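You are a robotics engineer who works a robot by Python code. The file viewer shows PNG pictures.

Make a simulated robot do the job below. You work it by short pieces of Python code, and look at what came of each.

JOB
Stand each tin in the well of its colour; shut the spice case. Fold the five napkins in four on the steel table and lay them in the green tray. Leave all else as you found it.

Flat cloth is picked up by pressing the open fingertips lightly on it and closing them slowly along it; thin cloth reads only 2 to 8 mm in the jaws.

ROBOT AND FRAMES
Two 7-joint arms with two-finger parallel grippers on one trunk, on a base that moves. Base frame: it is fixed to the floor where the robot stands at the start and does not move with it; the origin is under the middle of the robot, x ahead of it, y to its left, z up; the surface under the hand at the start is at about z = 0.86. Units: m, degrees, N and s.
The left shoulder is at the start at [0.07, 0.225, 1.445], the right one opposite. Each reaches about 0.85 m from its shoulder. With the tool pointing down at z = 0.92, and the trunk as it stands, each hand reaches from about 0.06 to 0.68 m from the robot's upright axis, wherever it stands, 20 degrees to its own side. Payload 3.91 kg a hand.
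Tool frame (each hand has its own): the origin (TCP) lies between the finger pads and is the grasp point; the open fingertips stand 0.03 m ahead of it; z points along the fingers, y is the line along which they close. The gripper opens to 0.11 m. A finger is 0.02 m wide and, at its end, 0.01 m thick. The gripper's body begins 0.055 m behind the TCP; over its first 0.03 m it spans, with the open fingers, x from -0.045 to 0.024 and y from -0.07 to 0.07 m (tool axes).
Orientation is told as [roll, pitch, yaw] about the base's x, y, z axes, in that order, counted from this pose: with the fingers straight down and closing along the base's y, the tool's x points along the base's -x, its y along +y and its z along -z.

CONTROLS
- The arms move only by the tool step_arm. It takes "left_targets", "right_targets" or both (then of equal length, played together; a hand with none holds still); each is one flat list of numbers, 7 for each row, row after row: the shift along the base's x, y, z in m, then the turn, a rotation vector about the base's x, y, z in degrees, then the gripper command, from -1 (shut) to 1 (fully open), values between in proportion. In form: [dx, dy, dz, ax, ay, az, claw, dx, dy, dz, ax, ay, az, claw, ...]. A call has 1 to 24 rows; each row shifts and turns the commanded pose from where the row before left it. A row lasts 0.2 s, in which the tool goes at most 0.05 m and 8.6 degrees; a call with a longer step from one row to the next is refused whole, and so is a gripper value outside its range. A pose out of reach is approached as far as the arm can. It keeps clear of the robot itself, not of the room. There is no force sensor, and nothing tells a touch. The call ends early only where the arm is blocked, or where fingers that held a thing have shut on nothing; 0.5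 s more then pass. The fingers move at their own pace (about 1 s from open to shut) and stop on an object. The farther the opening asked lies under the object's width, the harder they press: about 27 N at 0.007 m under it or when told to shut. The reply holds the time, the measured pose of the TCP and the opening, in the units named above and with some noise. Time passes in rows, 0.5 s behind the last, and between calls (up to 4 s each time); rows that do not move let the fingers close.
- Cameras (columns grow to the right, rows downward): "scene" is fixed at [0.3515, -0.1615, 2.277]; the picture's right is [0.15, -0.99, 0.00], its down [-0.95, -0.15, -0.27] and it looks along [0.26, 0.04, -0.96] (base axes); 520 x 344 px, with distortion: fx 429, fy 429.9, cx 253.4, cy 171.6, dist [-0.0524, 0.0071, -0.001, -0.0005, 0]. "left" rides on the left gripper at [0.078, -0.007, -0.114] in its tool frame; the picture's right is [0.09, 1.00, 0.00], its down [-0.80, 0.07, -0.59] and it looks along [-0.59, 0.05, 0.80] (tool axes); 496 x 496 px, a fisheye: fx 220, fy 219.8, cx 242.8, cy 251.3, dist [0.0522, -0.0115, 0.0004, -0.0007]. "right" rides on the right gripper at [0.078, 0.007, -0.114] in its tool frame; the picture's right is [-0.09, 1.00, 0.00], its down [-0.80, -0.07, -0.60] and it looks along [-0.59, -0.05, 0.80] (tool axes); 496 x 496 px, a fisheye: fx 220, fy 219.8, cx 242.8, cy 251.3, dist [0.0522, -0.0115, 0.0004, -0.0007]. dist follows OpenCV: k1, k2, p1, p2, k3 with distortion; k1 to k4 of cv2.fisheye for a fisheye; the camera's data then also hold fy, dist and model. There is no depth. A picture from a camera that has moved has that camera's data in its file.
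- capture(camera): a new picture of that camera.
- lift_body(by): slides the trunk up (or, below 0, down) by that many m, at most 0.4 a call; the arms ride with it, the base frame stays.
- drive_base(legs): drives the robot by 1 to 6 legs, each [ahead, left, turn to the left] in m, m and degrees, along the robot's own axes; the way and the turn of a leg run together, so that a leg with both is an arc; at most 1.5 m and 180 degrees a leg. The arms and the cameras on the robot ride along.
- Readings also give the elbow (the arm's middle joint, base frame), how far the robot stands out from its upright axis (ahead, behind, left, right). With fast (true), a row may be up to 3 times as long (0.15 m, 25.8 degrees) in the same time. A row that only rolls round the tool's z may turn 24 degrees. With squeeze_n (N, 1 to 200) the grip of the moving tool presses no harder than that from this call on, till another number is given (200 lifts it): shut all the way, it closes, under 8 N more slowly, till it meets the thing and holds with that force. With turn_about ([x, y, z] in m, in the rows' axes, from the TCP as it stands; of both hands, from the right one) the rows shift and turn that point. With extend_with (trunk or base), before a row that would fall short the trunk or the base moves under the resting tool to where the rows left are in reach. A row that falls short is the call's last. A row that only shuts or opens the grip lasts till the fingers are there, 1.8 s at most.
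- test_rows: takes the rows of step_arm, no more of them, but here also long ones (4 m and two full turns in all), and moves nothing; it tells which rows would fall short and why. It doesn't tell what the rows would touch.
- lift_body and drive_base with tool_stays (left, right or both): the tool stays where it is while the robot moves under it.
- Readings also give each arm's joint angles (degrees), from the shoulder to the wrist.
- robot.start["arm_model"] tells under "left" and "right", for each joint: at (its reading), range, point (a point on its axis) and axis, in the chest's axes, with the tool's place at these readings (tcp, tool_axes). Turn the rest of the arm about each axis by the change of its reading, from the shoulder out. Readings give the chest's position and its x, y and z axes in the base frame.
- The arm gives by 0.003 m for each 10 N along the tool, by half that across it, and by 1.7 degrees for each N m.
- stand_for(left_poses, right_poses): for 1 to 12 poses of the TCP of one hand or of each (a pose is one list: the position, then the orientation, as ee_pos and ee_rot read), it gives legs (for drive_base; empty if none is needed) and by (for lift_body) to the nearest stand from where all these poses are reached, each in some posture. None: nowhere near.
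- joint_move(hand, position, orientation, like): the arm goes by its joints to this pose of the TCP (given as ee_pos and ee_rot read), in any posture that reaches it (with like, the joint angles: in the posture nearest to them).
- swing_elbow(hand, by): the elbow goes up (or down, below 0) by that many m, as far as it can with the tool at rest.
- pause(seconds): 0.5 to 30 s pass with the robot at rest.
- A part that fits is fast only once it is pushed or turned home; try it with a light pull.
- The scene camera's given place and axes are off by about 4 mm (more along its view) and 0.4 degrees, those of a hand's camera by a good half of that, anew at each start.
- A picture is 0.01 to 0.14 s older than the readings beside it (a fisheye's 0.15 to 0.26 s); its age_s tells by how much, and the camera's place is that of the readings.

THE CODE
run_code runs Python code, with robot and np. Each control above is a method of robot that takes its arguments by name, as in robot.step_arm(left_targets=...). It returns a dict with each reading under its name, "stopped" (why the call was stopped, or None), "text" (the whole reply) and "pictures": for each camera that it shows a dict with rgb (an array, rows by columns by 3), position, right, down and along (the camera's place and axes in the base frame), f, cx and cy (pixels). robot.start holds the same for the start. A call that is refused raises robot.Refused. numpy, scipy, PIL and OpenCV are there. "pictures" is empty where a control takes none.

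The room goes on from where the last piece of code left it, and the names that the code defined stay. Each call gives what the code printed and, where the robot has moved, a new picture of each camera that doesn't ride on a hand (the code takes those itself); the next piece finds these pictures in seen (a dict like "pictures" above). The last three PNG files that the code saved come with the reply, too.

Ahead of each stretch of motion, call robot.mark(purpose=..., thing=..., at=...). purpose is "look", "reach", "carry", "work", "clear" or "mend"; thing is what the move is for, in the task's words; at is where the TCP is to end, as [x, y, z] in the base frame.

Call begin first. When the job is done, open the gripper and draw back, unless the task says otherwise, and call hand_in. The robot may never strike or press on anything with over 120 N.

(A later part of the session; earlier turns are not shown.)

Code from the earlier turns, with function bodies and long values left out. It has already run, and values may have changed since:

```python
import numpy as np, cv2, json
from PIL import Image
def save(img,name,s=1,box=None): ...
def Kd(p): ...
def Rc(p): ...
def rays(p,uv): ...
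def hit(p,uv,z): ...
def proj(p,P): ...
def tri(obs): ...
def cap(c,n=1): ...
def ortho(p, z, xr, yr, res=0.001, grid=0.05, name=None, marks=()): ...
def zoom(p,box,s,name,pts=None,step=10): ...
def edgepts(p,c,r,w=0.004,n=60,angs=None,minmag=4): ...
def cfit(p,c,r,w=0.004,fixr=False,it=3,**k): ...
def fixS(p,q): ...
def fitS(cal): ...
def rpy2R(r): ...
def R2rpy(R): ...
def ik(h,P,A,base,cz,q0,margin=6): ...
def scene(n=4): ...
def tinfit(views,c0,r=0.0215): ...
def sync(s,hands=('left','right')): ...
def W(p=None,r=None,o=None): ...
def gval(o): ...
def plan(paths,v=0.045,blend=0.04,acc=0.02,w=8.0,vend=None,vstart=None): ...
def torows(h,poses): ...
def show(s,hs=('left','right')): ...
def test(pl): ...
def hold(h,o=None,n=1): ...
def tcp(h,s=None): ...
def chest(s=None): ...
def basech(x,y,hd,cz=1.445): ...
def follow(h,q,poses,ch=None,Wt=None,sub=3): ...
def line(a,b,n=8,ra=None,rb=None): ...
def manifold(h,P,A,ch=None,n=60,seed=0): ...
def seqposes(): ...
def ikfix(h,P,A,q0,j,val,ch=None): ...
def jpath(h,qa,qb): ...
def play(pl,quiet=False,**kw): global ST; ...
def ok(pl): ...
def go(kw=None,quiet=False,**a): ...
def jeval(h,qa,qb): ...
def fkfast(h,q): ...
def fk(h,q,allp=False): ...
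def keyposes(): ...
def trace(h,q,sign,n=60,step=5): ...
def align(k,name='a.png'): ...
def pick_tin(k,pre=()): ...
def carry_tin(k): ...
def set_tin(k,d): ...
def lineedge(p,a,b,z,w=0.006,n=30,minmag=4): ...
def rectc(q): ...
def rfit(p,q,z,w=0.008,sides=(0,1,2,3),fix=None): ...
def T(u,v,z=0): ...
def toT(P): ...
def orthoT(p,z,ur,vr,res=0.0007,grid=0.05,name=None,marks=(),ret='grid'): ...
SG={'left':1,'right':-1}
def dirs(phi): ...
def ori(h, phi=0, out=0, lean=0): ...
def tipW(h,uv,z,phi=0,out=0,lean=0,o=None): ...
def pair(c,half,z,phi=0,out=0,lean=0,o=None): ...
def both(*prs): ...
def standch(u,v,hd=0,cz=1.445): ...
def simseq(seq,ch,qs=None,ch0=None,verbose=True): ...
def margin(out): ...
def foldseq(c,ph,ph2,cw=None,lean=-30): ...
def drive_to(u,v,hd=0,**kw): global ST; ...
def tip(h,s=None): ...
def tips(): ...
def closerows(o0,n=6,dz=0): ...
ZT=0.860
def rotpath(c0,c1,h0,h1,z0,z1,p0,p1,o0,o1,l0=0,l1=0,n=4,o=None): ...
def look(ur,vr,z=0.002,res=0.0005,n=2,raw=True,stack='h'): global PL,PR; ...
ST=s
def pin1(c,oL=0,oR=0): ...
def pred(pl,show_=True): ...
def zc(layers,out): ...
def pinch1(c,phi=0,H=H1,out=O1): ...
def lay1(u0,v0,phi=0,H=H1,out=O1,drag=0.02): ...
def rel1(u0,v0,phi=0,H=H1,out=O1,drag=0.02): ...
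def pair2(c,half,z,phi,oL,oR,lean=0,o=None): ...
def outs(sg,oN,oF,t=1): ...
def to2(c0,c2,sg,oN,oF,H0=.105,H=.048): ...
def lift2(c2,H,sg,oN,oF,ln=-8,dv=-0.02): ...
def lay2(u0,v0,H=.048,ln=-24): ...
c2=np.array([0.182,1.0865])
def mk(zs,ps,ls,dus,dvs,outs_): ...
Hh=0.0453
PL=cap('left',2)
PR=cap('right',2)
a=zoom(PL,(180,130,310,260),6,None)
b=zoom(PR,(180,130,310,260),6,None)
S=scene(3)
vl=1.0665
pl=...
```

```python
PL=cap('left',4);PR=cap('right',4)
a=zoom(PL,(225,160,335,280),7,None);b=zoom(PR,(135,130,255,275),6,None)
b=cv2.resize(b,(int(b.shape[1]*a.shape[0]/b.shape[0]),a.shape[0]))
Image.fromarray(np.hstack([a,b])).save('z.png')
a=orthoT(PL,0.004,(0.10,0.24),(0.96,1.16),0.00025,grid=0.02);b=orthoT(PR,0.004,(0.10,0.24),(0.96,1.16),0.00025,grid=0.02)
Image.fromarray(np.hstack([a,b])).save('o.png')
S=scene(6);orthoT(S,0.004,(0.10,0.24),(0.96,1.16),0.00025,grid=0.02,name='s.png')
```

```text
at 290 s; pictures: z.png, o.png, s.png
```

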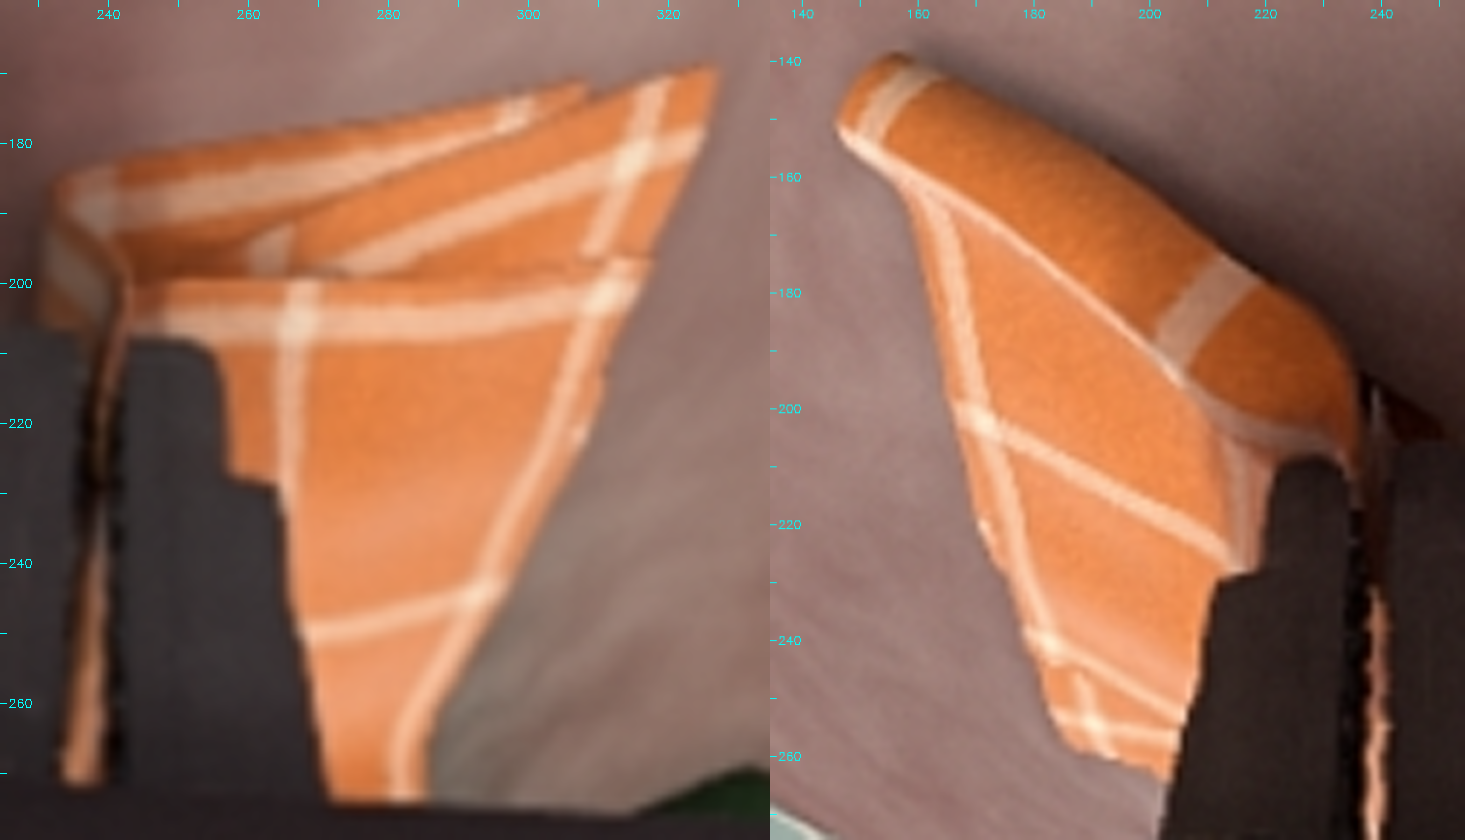

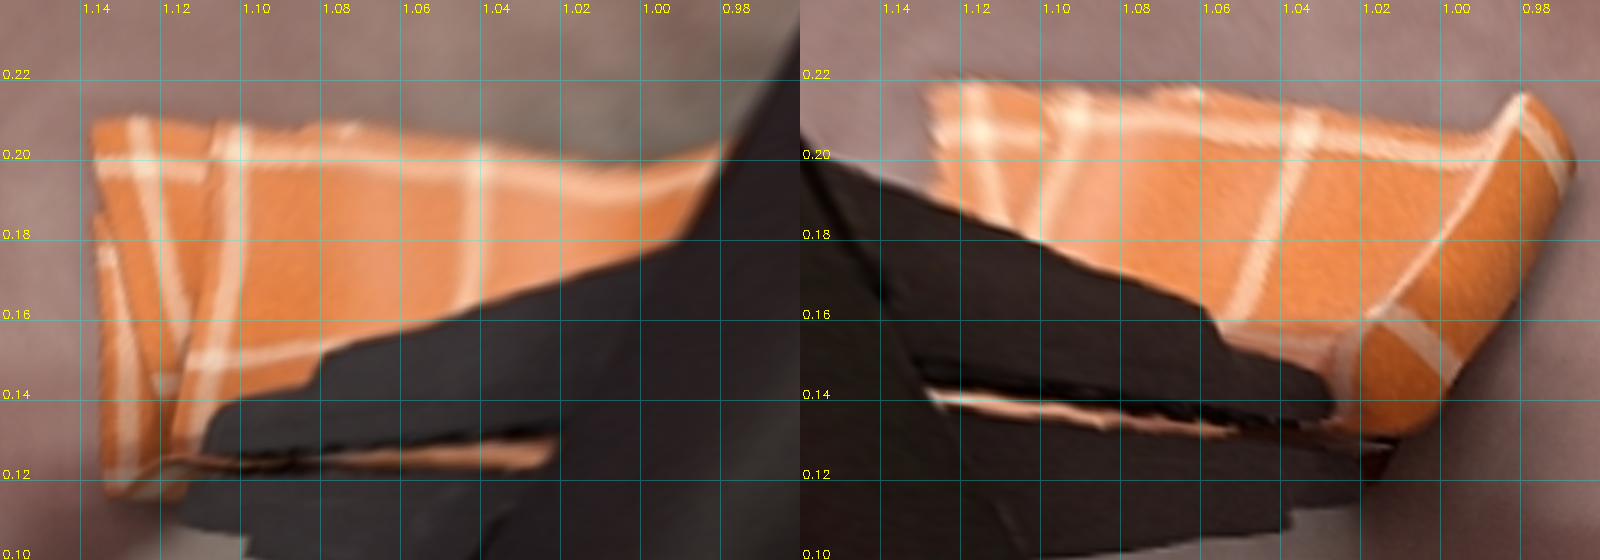

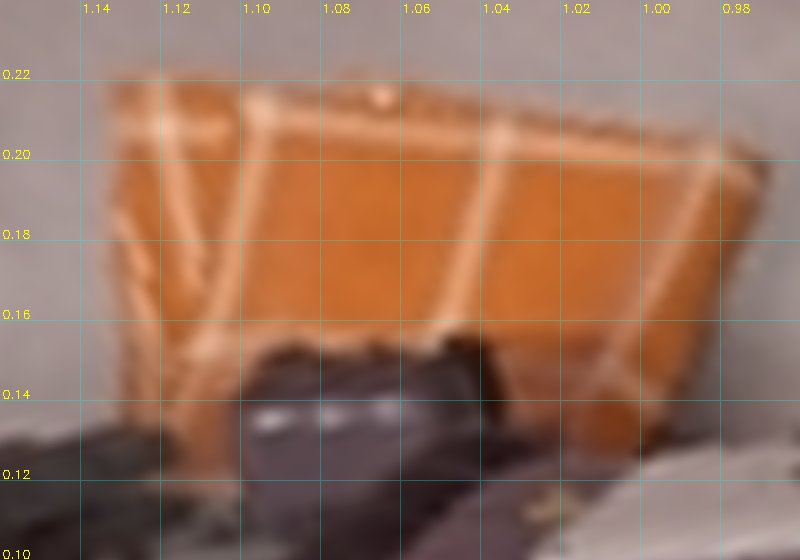

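```python
vt=0.822
carry=[pair((0.165,vl),Hh,.085,0,12,-18),pair((0.225,vl-0.03),Hh,.155,0,12,-10),pair((0.345,0.90),Hh,.165,0,12,-8),pair((0.378,vt),Hh,.14,0,12,-8)]
lay=[pair((0.365,vt),Hh,.122,0,12,-9),pair((0.33,vt),Hh,.116,0,12,-13),pair((0.292,vt),Hh,.10,0,12,-19),pair((0.25,vt),Hh,.066,0,12,-27),pair((0.208,vt),Hh,.028,0,12,-33)]
pl=plan(both(*carry,*lay),v=0.035,blend=0.03)
print(len(pl['left']),ok(pl),pred(pl))
```

```text
TEST: left hand would fall short: row 14 (row 14: the arm would meet the robot's body; short by 0.02 m and 0.0 degrees; the last pose is in reach with the trunk moved by -0.2 m; with extend_with the robot looks for a place from which the rows are in reach)
  pred left min [  33.  -69. -105.  -61.  -69.  -45.    0.] max [ 72.  51. -81. 112.  -1.   5.  52.]
  pred right min [  23.   27. -105.   60.  -75.  -55.   -4.] max [ 61.  62. -66. 102.  -3. -13.  52.]
21 False 9.376766792441444
at 290 s; pictures: scene
```

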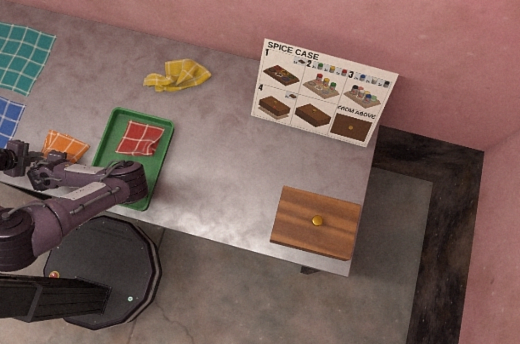

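```python
for um,ln in((0.36,-12),(0.35,-13),(0.34,-13),(0.35,-18)):
    carry=[pair((0.165,vl),Hh,.085,0,12,-18),pair((0.225,vl-0.03),Hh,.155,0,12,-12),pair((0.32,0.90),Hh,.165,0,12,ln),pair((um,vt),Hh,.145,0,12,ln)]
    lay=[pair((um-0.005,vt),Hh,.118,0,12,ln-1),pair((0.292,vt),Hh,.10,0,12,-19),pair((0.25,vt),Hh,.066,0,12,-27),pair((0.208,vt),Hh,.028,0,12,-33)]
    pl=plan(both(*carry,*lay),v=0.035,blend=0.03)
    print(um,ln,len(pl['left']),ok(pl),pred(pl))
```

```text
pred left min [  44.  -15. -112.   31.  -68.  -51.   17.] max [ 69.  51. -82. 112.  -8. -17.  52.]
  pred right min [  24.   28. -105.   71.  -72.  -55.   -3.] max [ 57.  62. -67. 102.  -3. -15.  52.]
0.36 -12 21 True 11.54248323291975
  pred left min [  44.  -11. -112.   40.  -67.  -51.   17.] max [ 68.  51. -81. 112.  -8. -21.  52.]
  pred right min [  24.   28. -105.   76.  -73.  -55.   -3.] max [ 56.  62. -66. 102.  -3. -16.  52.]
0.35 -13 20 True 11.412440597960469
  pred left min [  44.   -9. -112.   43.  -67.  -51.   17.] max [ 68.  51. -82. 112.  -8. -23.  52.]
  pred right min [  24.   28. -105.   79.  -72.  -55.   -3.] max [ 56.  62. -66. 102.  -3. -17.  52.]
0.34 -13 20 True 11.54016466797026
  pred left min [  44.   -7. -111.   48.  -66.  -51.   17.] max [ 67.  51. -82. 112.  -8. -27.  52.]
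  pred right min [  25.   28. -105.   82.  -72.  -55.   -3.] max [ 54.  62. -67. 102.  -3. -19.  52.]
0.35 -18 20 True 11.560757796563152
at 290 s; pictures: scene
```

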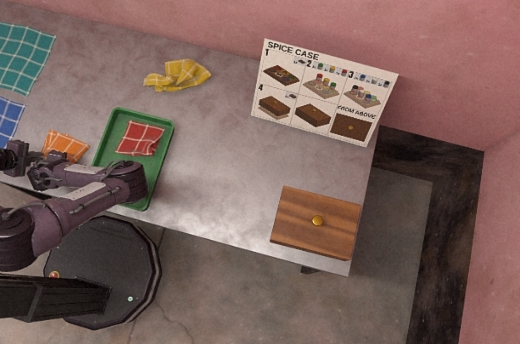

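```python
um,ln=0.355,-15
carry=[pair((0.165,vl),Hh,.085,0,12,-18),pair((0.225,vl-0.03),Hh,.155,0,12,-13),pair((0.32,0.90),Hh,.165,0,12,ln),pair((um,vt),Hh,.142,0,12,ln)]
pl=plan(both(*carry),v=0.035,blend=0.04)
robot.mark(purpose='carry',thing='orange napkin to the green tray',at=[float(x) for x in T(0.195,vt+Hh,0.053)])
print(ok(pl));play(pl,True);tips();print(ST['left_joint angles'],ST['right_joint angles'])
PL=cap('left',2);PR=cap('right',2)
a=zoom(PL,(160,110,320,270),5,None);b=zoom(PR,(160,110,320,270),5,None)
Image.fromarray(np.hstack([a,b])).save('z.png')
```

```text
True
tips {'left': ([0.3554, 0.8664, 0.1413], 0.0032), 'right': ([0.3556, 0.7759, 0.1417], 0.0029)}
[67.4, -8.7, -84.4, 44.0, -58.4, -23.9, 39.7] [58.0, 47.0, -71.5, 79.1, -60.5, -14.6, 19.5]
at 295 s; pictures: scene, z.png
```

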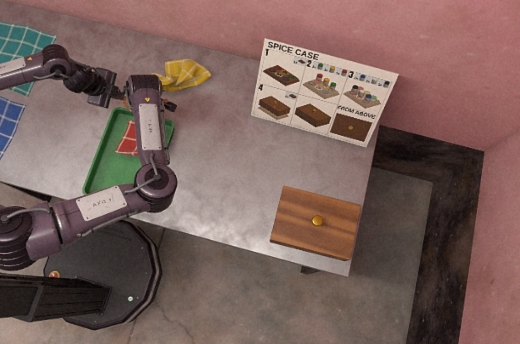

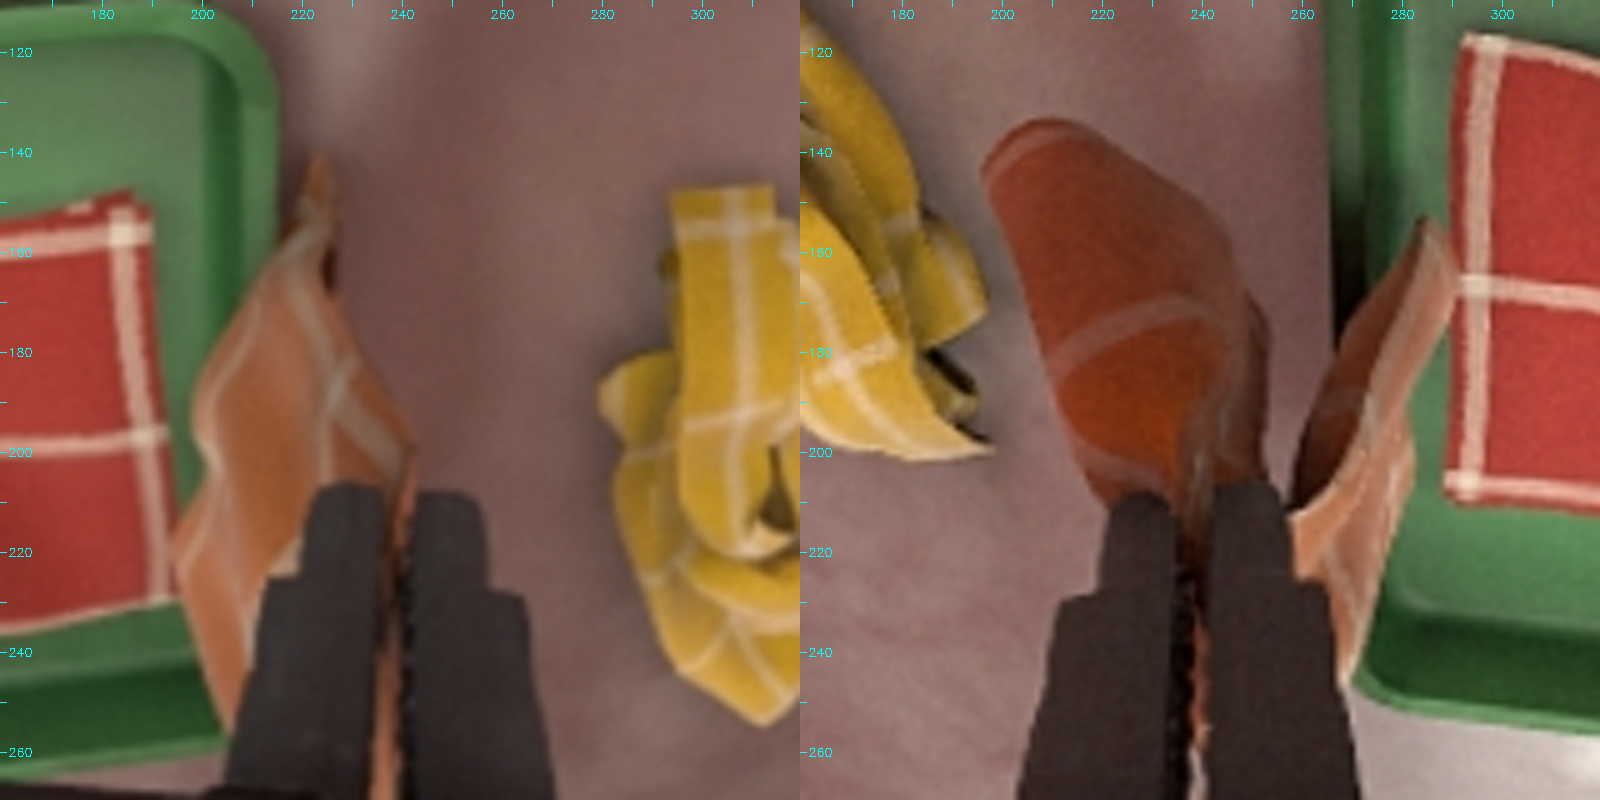

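```python
for p,px in((PL,(223,141)),(PL,(199,190)),(PL,(195,222)),(PR,(285,153)),(PR,(290,168)),(PR,(282,198)),(PR,(197,143)),(PR,(212,133))):
    print(px,toT(hit(p,px,ZT+0.045)).round(3))
for p,px in((PL,(215,140)),(PL,(207,140)),(PL,(200,140)),(PR,(265,150)),(PR,(272,150))):
    print('rim',px,toT(hit(p,px,ZT+0.03)).round(3))
```

```text
(223, 141) [0.357 0.891 0.045]
(199, 190) [0.331 0.834 0.045]
(195, 222) [0.324 0.786 0.045]
(285, 153) [0.334 0.763 0.045]
(290, 168) [0.328 0.78  0.045]
(282, 198) [0.336 0.82  0.045]
(197, 143) [0.429 0.753 0.045]
(212, 133) [0.41  0.742 0.045]
rim (215, 140) [0.351 0.887 0.03 ]
rim (207, 140) [0.343 0.888 0.03 ]
rim (200, 140) [0.335 0.888 0.03 ]
rim (265, 150) [0.357 0.768 0.03 ]
rim (272, 150) [0.349 0.767 0.03 ]
at 295 s; pictures: none, as the robot has not moved
```

```python
lay=[pair((0.347,vt),Hh,.113,0,12,-21),pair((0.288,vt),Hh,.099,0,12,-25),pair((0.246,vt),Hh,.064,0,12,-30),pair((0.204,vt),Hh,.029,0,12,-34)]
pl=plan(both(*lay),v=0.02,blend=0.015)
print(ok(pl),pred(pl));play(pl,True);tips();print(ST['left_joint angles'],ST['right_joint angles'])
look((0.15,0.37),(0.69,0.93),z=0.015,res=0.0003)
```

```text
pred left min [  54.   -7. -113.   47.  -54.  -53.   39.] max [ 66.   2. -87.  75. -22. -26.  46.]
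  pred right min [ 29.  48. -86.  81. -54. -28.  -3.] max [ 55.  63. -72. 103.   1. -17.  18.]
True 29.559556225669404
tips {'left': ([0.2042, 0.8673, 0.0293], 0.0032), 'right': ([0.2041, 0.7763, 0.0297], 0.0029)}
[55.0, -0.2, -113.7, 75.0, -23.5, -53.1, 47.5] [27.1, 63.4, -83.9, 102.9, 1.0, -27.7, -3.3]
at 299 s; pictures: scene, o.png, h.png
```

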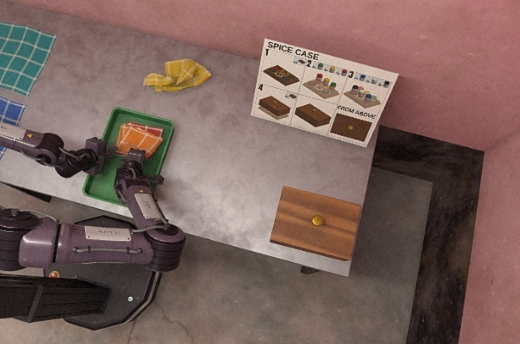

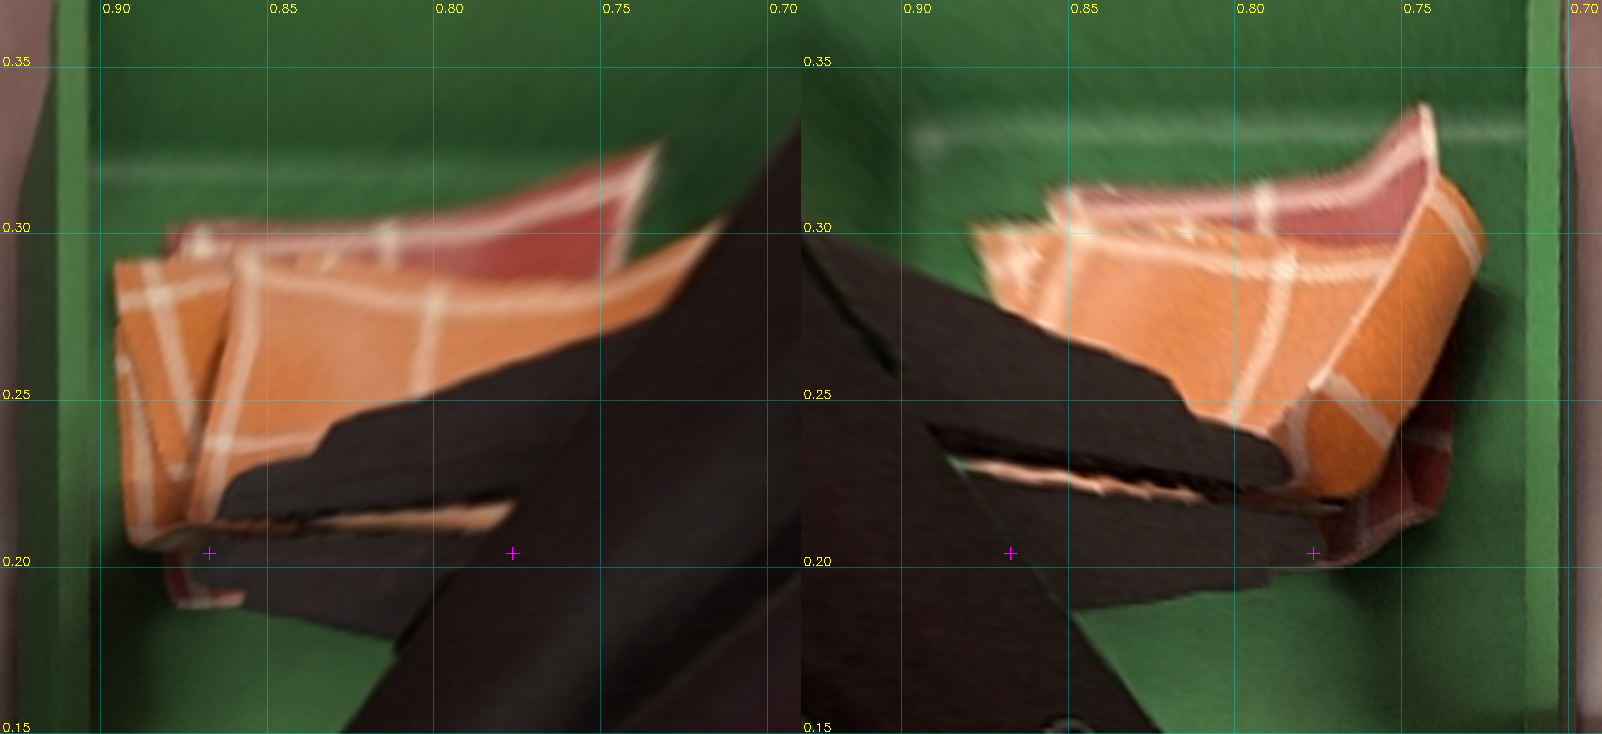

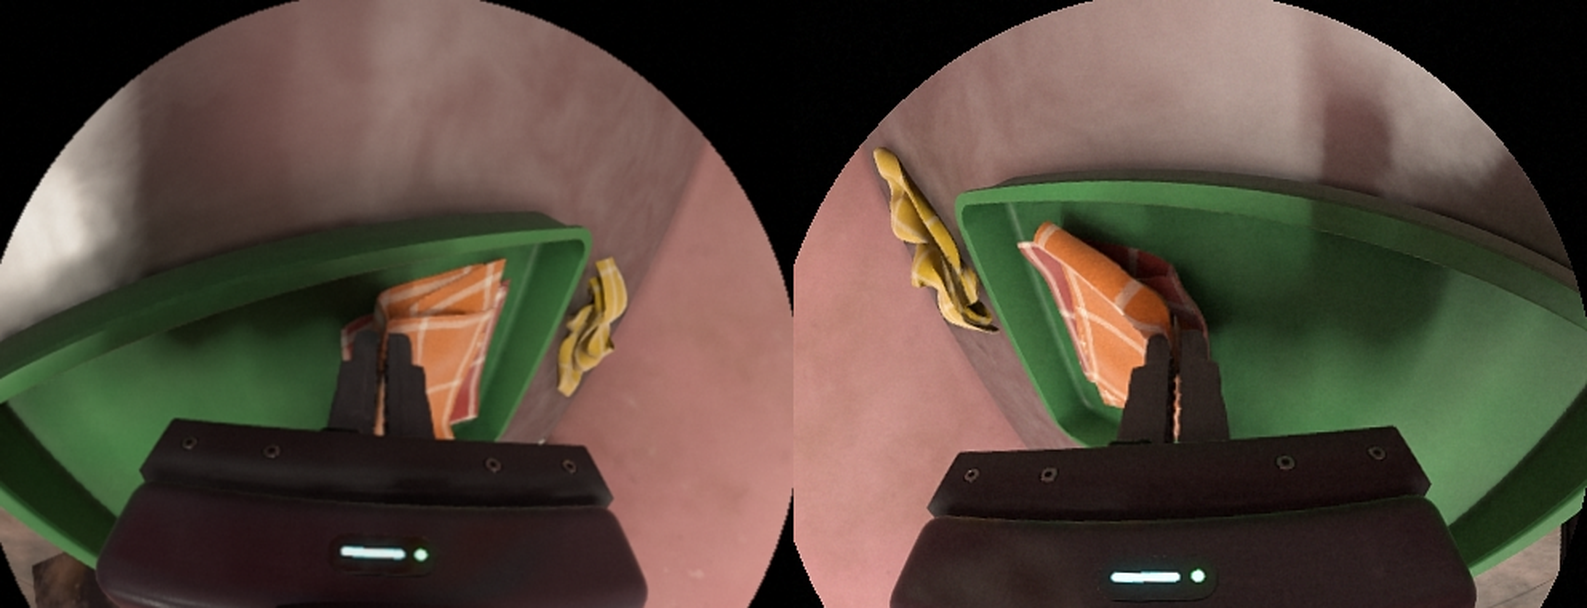

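```python
robot.mark(purpose='clear',thing='orange napkin',at=[float(x) for x in T(0.19,vt+Hh,0.12)])
p1=pair((0.204,vt),Hh,.032,0,12,-34,0.021)
play({h:[(np.array(p1[h]['p']),p1[h]['r'],0.021)] for h in SG},True);
go(**both(pair((0.166,vt),Hh,.034,0,12,-34),pair((0.165,vt+0.005),0.05,.065,0,12,-26),pair((0.205,vt+0.005),0.055,.095,0,12,-10,0.04)),v=0.025,blend=0.015,quiet=True);tips()
look((0.15,0.37),(0.69,0.93),z=0.015,res=0.0003)
```

```text
tips {'left': ([0.2058, 0.8819, 0.0955], 0.0401), 'right': ([0.2059, 0.7719, 0.0949], 0.0398)}
at 302 s; pictures: scene, o.png, h.png
```

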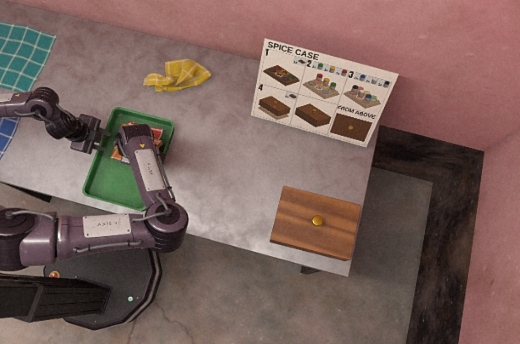

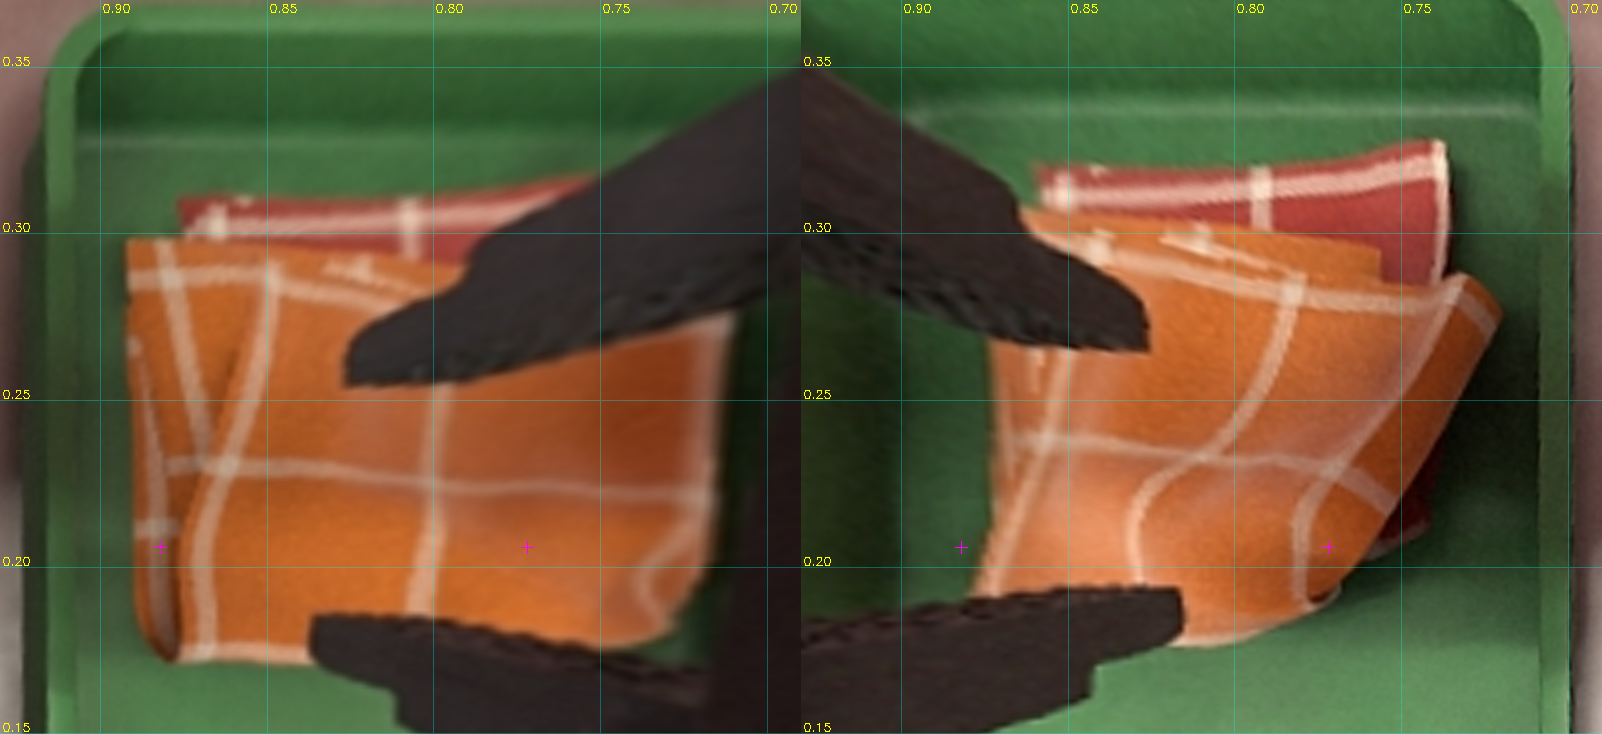

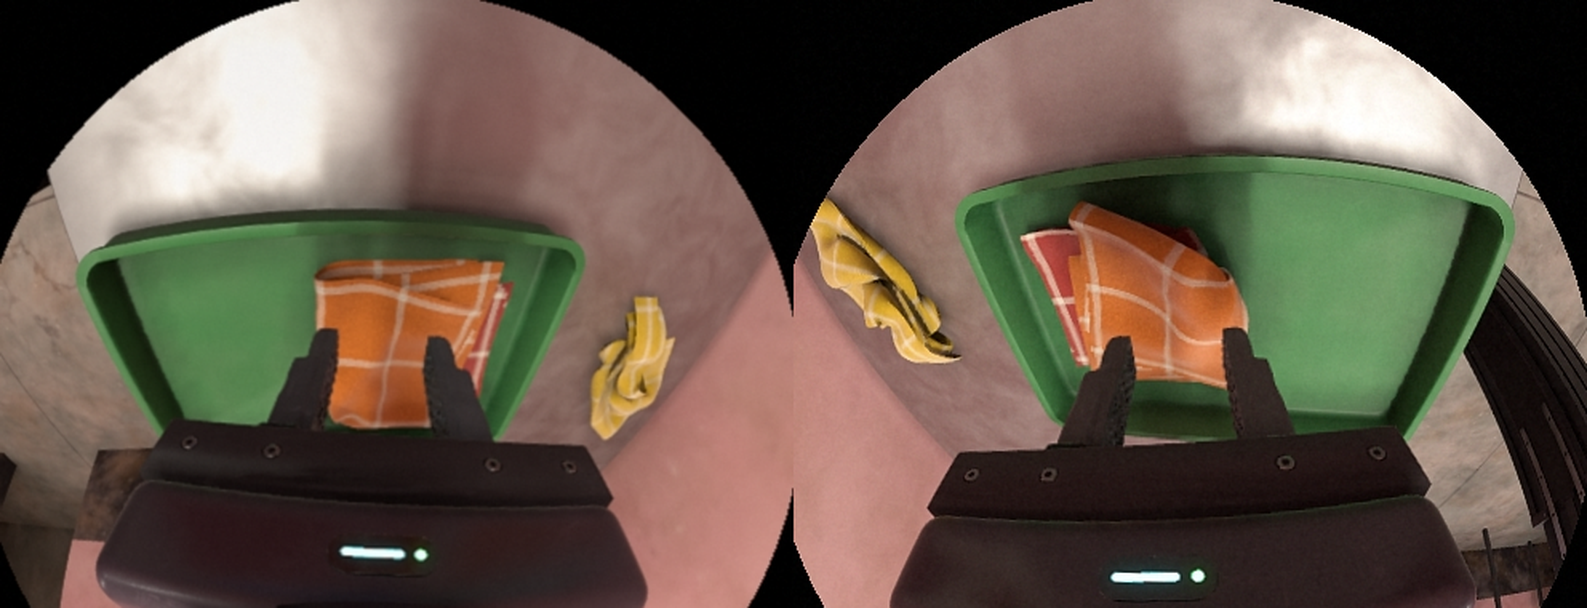

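```python
robot.mark(purpose='mend',thing='orange napkin (square up its upper half)',at=[float(x) for x in T(0.258,0.742,0.05)])
pl=plan(dict(left=[tipW('left',(0.215,0.93),.11,0,8,-8,0.05),tipW('left',(0.22,0.97),.11,0,5,-5,0.05)],right=[tipW('right',(0.235,0.752),.088,38,3,-4,0.045),tipW('right',(0.258,0.742),.062,78,-4,0,0.045)]),v=0.035,blend=0.02)
print(ok(pl),pred(pl));play(pl,True);tips();print(ST['left_joint angles'],ST['right_joint angles'])
look((0.15,0.37),(0.69,0.93),z=0.018,res=0.0003)
```

```text
pred left min [ 53.   4. -83.  75. -77. -39.  53.] max [ 56.  11. -79.  77. -64. -35.  57.]
  pred right min [ 46.  46. -90.  81. -67. -19. -47.] max [ 61.  61. -75. 101. -55. -16.  23.]
True 7.056719285572456
tips {'left': ([0.2205, 0.9703, 0.1103], 0.0511), 'right': ([0.258, 0.7419, 0.0622], 0.0448)}
[59.9, 11.4, -84.4, 79.2, -75.2, -31.0, 60.1] [59.8, 46.8, -88.8, 82.5, -62.7, -20.1, -47.1]
at 305 s; pictures: scene, o.png, h.png
```

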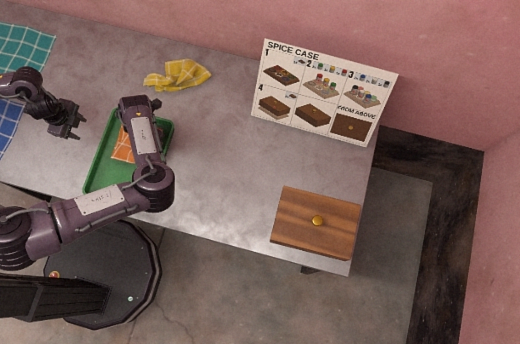

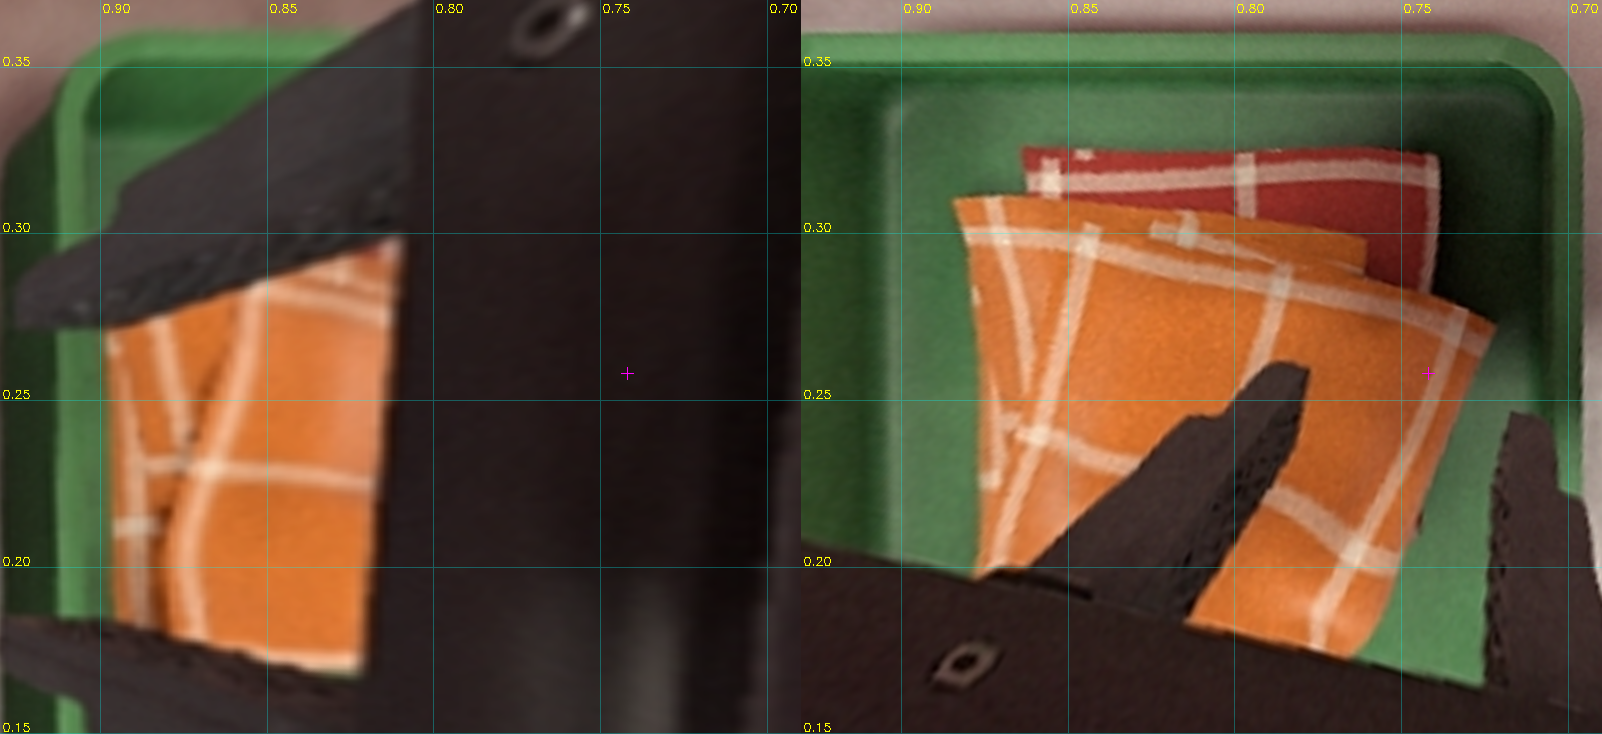

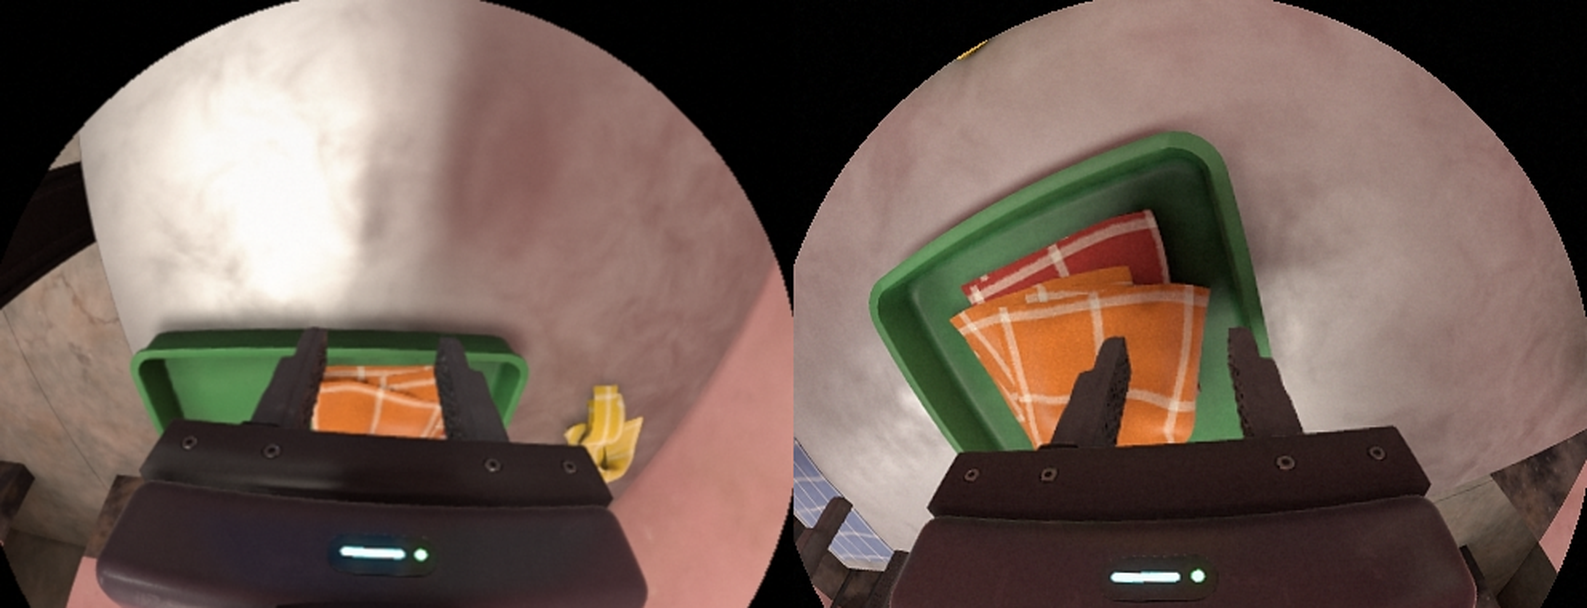

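```python
g=np.array([0.258,0.7445])
go(right=[tipW('right',g,.035,76,-4,0,0.043),tipW('right',g,.0195,76,-4,0,0.043)],v=0.016,blend=0.005,quiet=True)
rows=[]
for t,o in zip((.25,.5,.75,1,1),(0.036,0.029,0.022,0.014,0.0)):
    w=tipW('right',g+np.array([0.002,0.009])*t,.0195,76,-4,0,o);rows.append((np.array(w['p']),w['r'],o))
play({'right':rows},True,squeeze_n=20);tips()
PR=cap('right',2);orthoT(PR,0.018,(0.15,0.37),(0.69,0.93),0.0003,name='o.png');zoom(PR,(90,110,330,290),4,'z.png')
```

```text
tips {'left': ([0.2205, 0.9703, 0.1103], 0.0511), 'right': ([0.2595, 0.7537, 0.0194], 0.0027)}
at 308 s; pictures: scene, o.png, z.png
```

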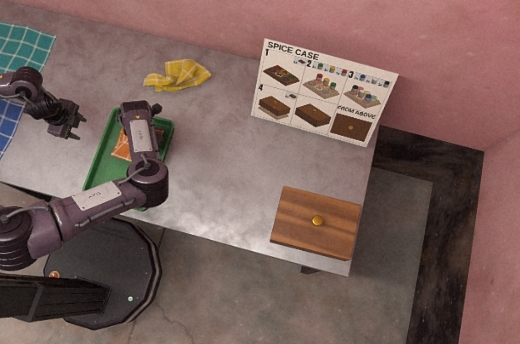

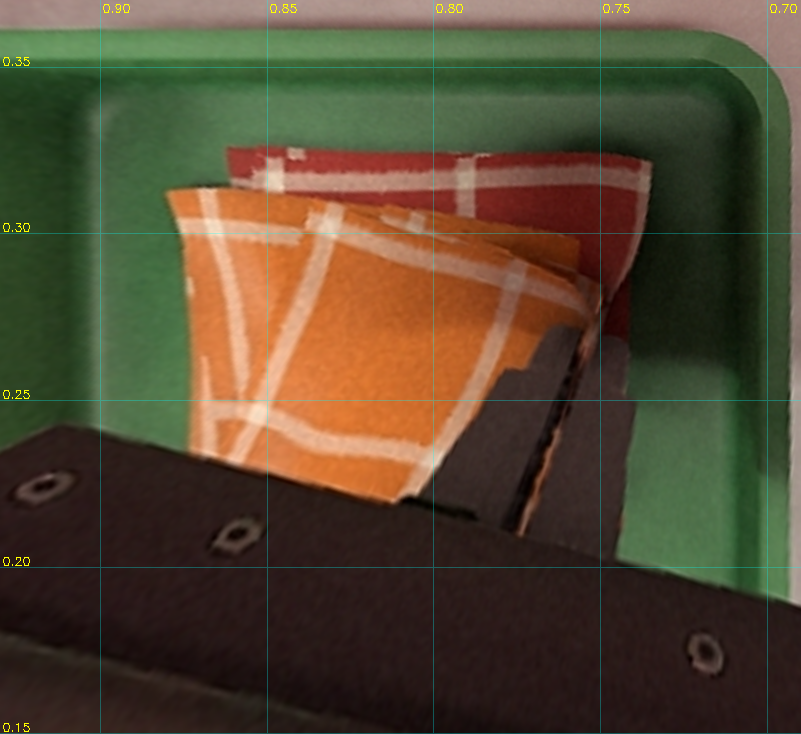

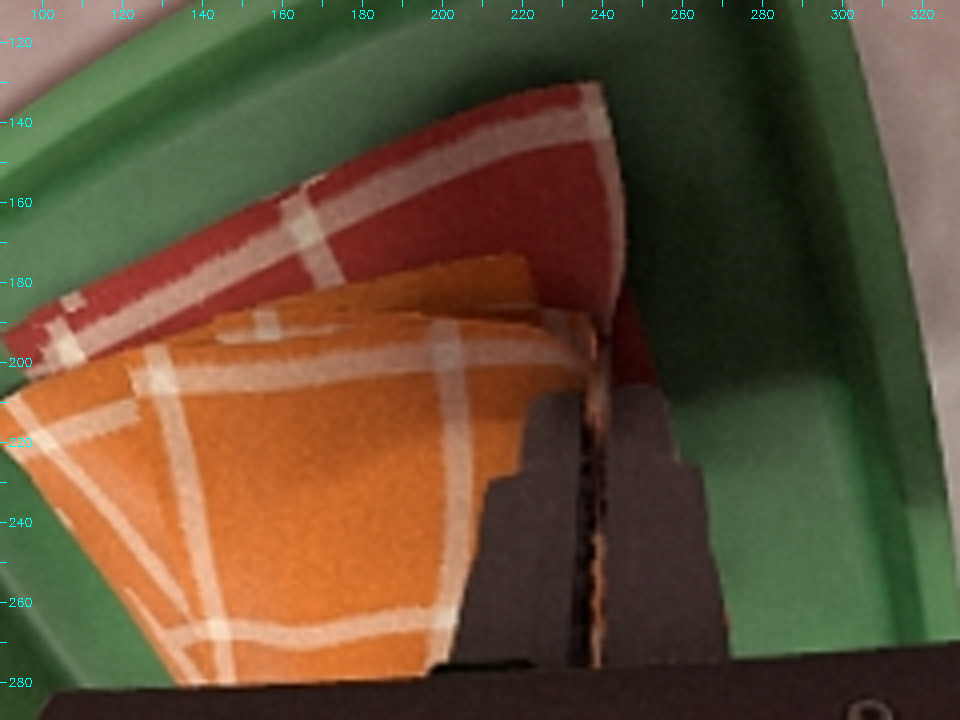

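```python
g1=np.array([0.2595,0.7535])
go(right=[tipW('right',g1+[0.010,0.02],.021,85,-4,0),tipW('right',g1+[0.016,0.04],.021,93,-4,0)],v=0.012,blend=0.005,quiet=True);tips()
PR=cap('right',2);orthoT(PR,0.016,(0.15,0.37),(0.69,0.93),0.0003,name='o.png');zoom(PR,(90,110,330,290),4,'z.png')
```

```text
tips {'left': ([0.2207, 0.9707, 0.1102], 0.0511), 'right': ([0.2754, 0.7935, 0.0212], 0.0029)}
at 310 s; pictures: scene, o.png, z.png
```

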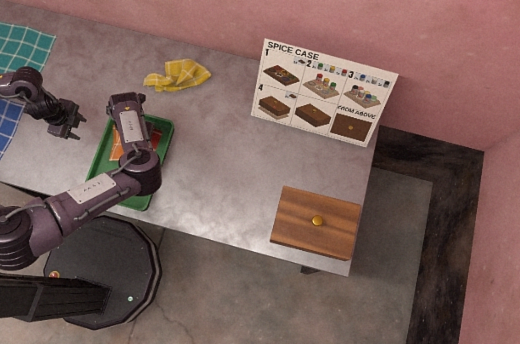

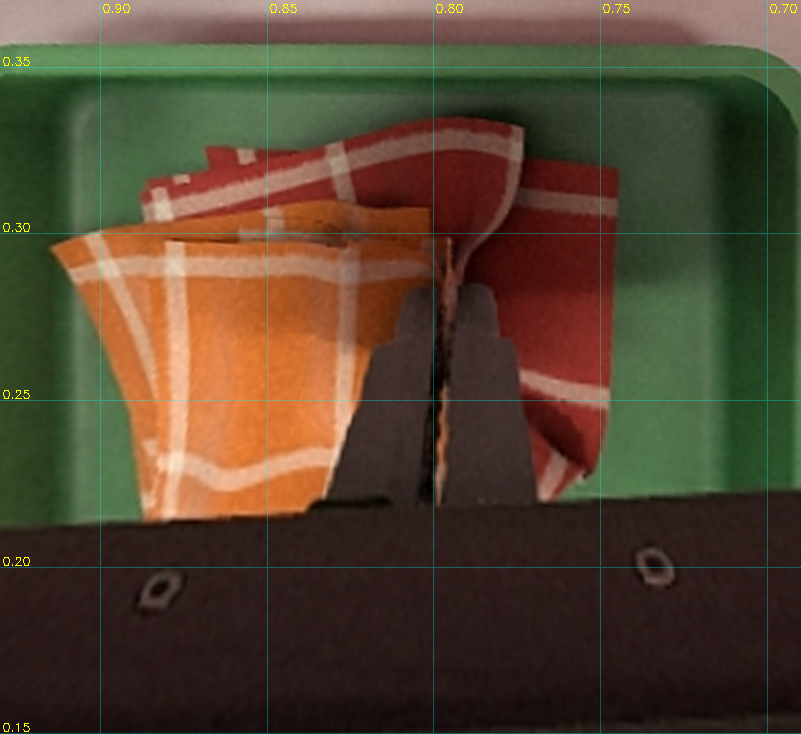

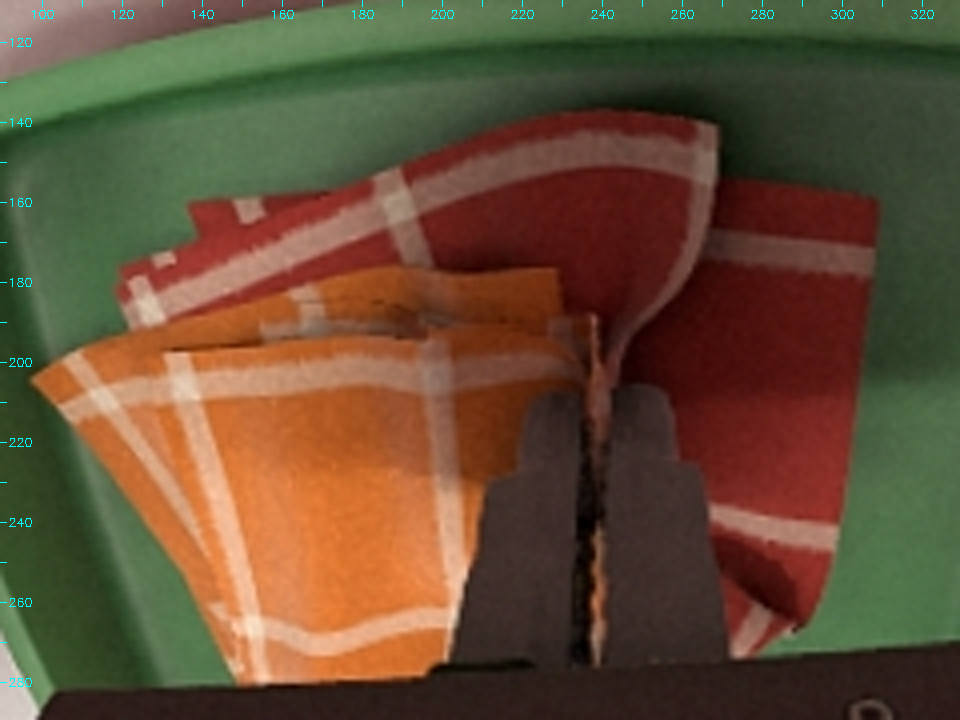

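```python
go(right=[tipW('right',g1+[0.009,0.02],.021,85,-4,0),tipW('right',g1+[0.001,-0.002],.020,77,-4,0)],v=0.012,blend=0.005,quiet=True);tips()
PR=cap('right',2);A=zoom(PR,(90,110,330,290),3.3,None)
play({'right':hold('right',0.016,1)},True)
go(right=[tipW('right',g1+[0.001,-0.002],.029,77,-4,0)],v=0.01,quiet=True);tips()
PR=cap('right',2);orthoT(PR,0.016,(0.15,0.37),(0.69,0.93),0.0003,name='o.png');B=zoom(PR,(90,110,330,290),3.3,None)
Image.fromarray(np.hstack([A,B])).save('z.png')
```

```text
tips {'left': ([0.2204, 0.9702, 0.1103], 0.0511), 'right': ([0.2602, 0.7521, 0.0198], 0.0029)}
tips {'left': ([0.2204, 0.9702, 0.1103], 0.0511), 'right': ([0.2598, 0.7517, 0.0289], 0.0158)}
at 312 s; pictures: scene, o.png, z.png
```

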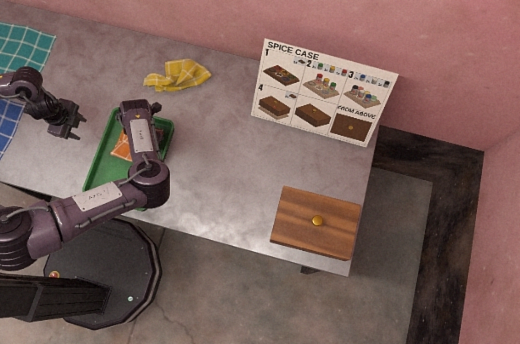

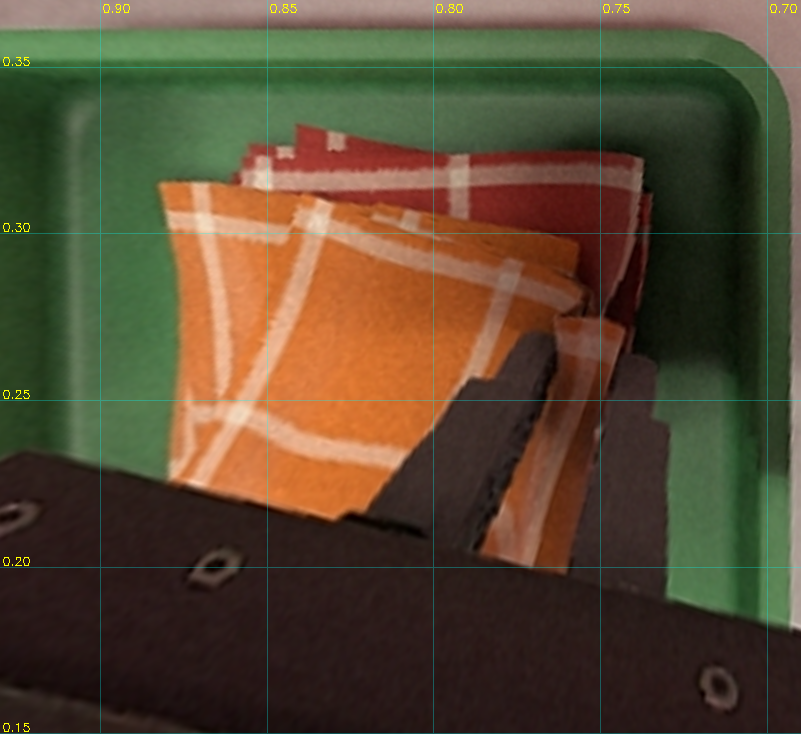

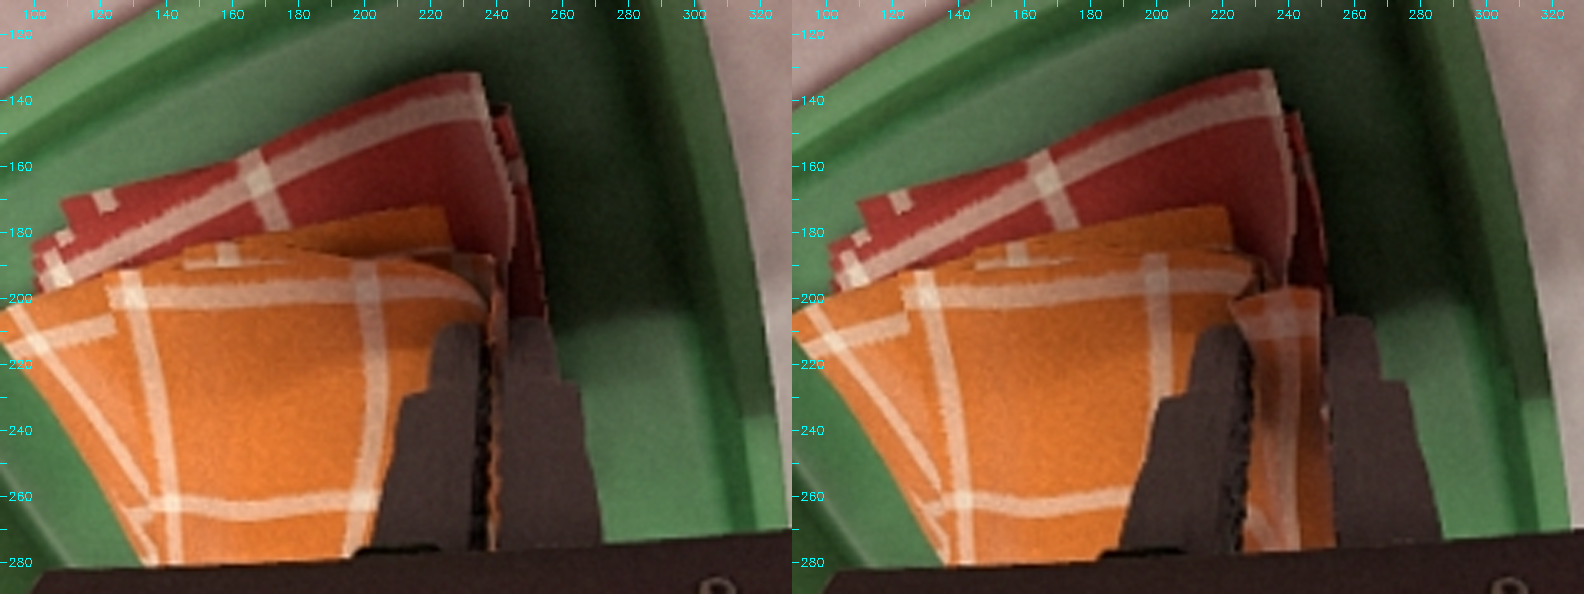

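```python
play({'right':hold('right',0.0,1)},True);tips()
g1=np.array([0.26,0.7517])
go(right=[tipW('right',g1+[0.008,0.018],.029,85,-4,0)],v=0.012,blend=0.005,quiet=True);tips()
PR=cap('right',2);orthoT(PR,0.016,(0.15,0.37),(0.69,0.93),0.0003,name='o.png');zoom(PR,(90,110,330,290),4,'z.png')
```

```text
tips {'left': ([0.2205, 0.9703, 0.1103], 0.0511), 'right': ([0.2599, 0.7516, 0.0288], 0.0025)}
tips {'left': ([0.2203, 0.97, 0.1103], 0.0511), 'right': ([0.2679, 0.7697, 0.0296], 0.0027)}
at 314 s; pictures: scene, o.png, z.png
```

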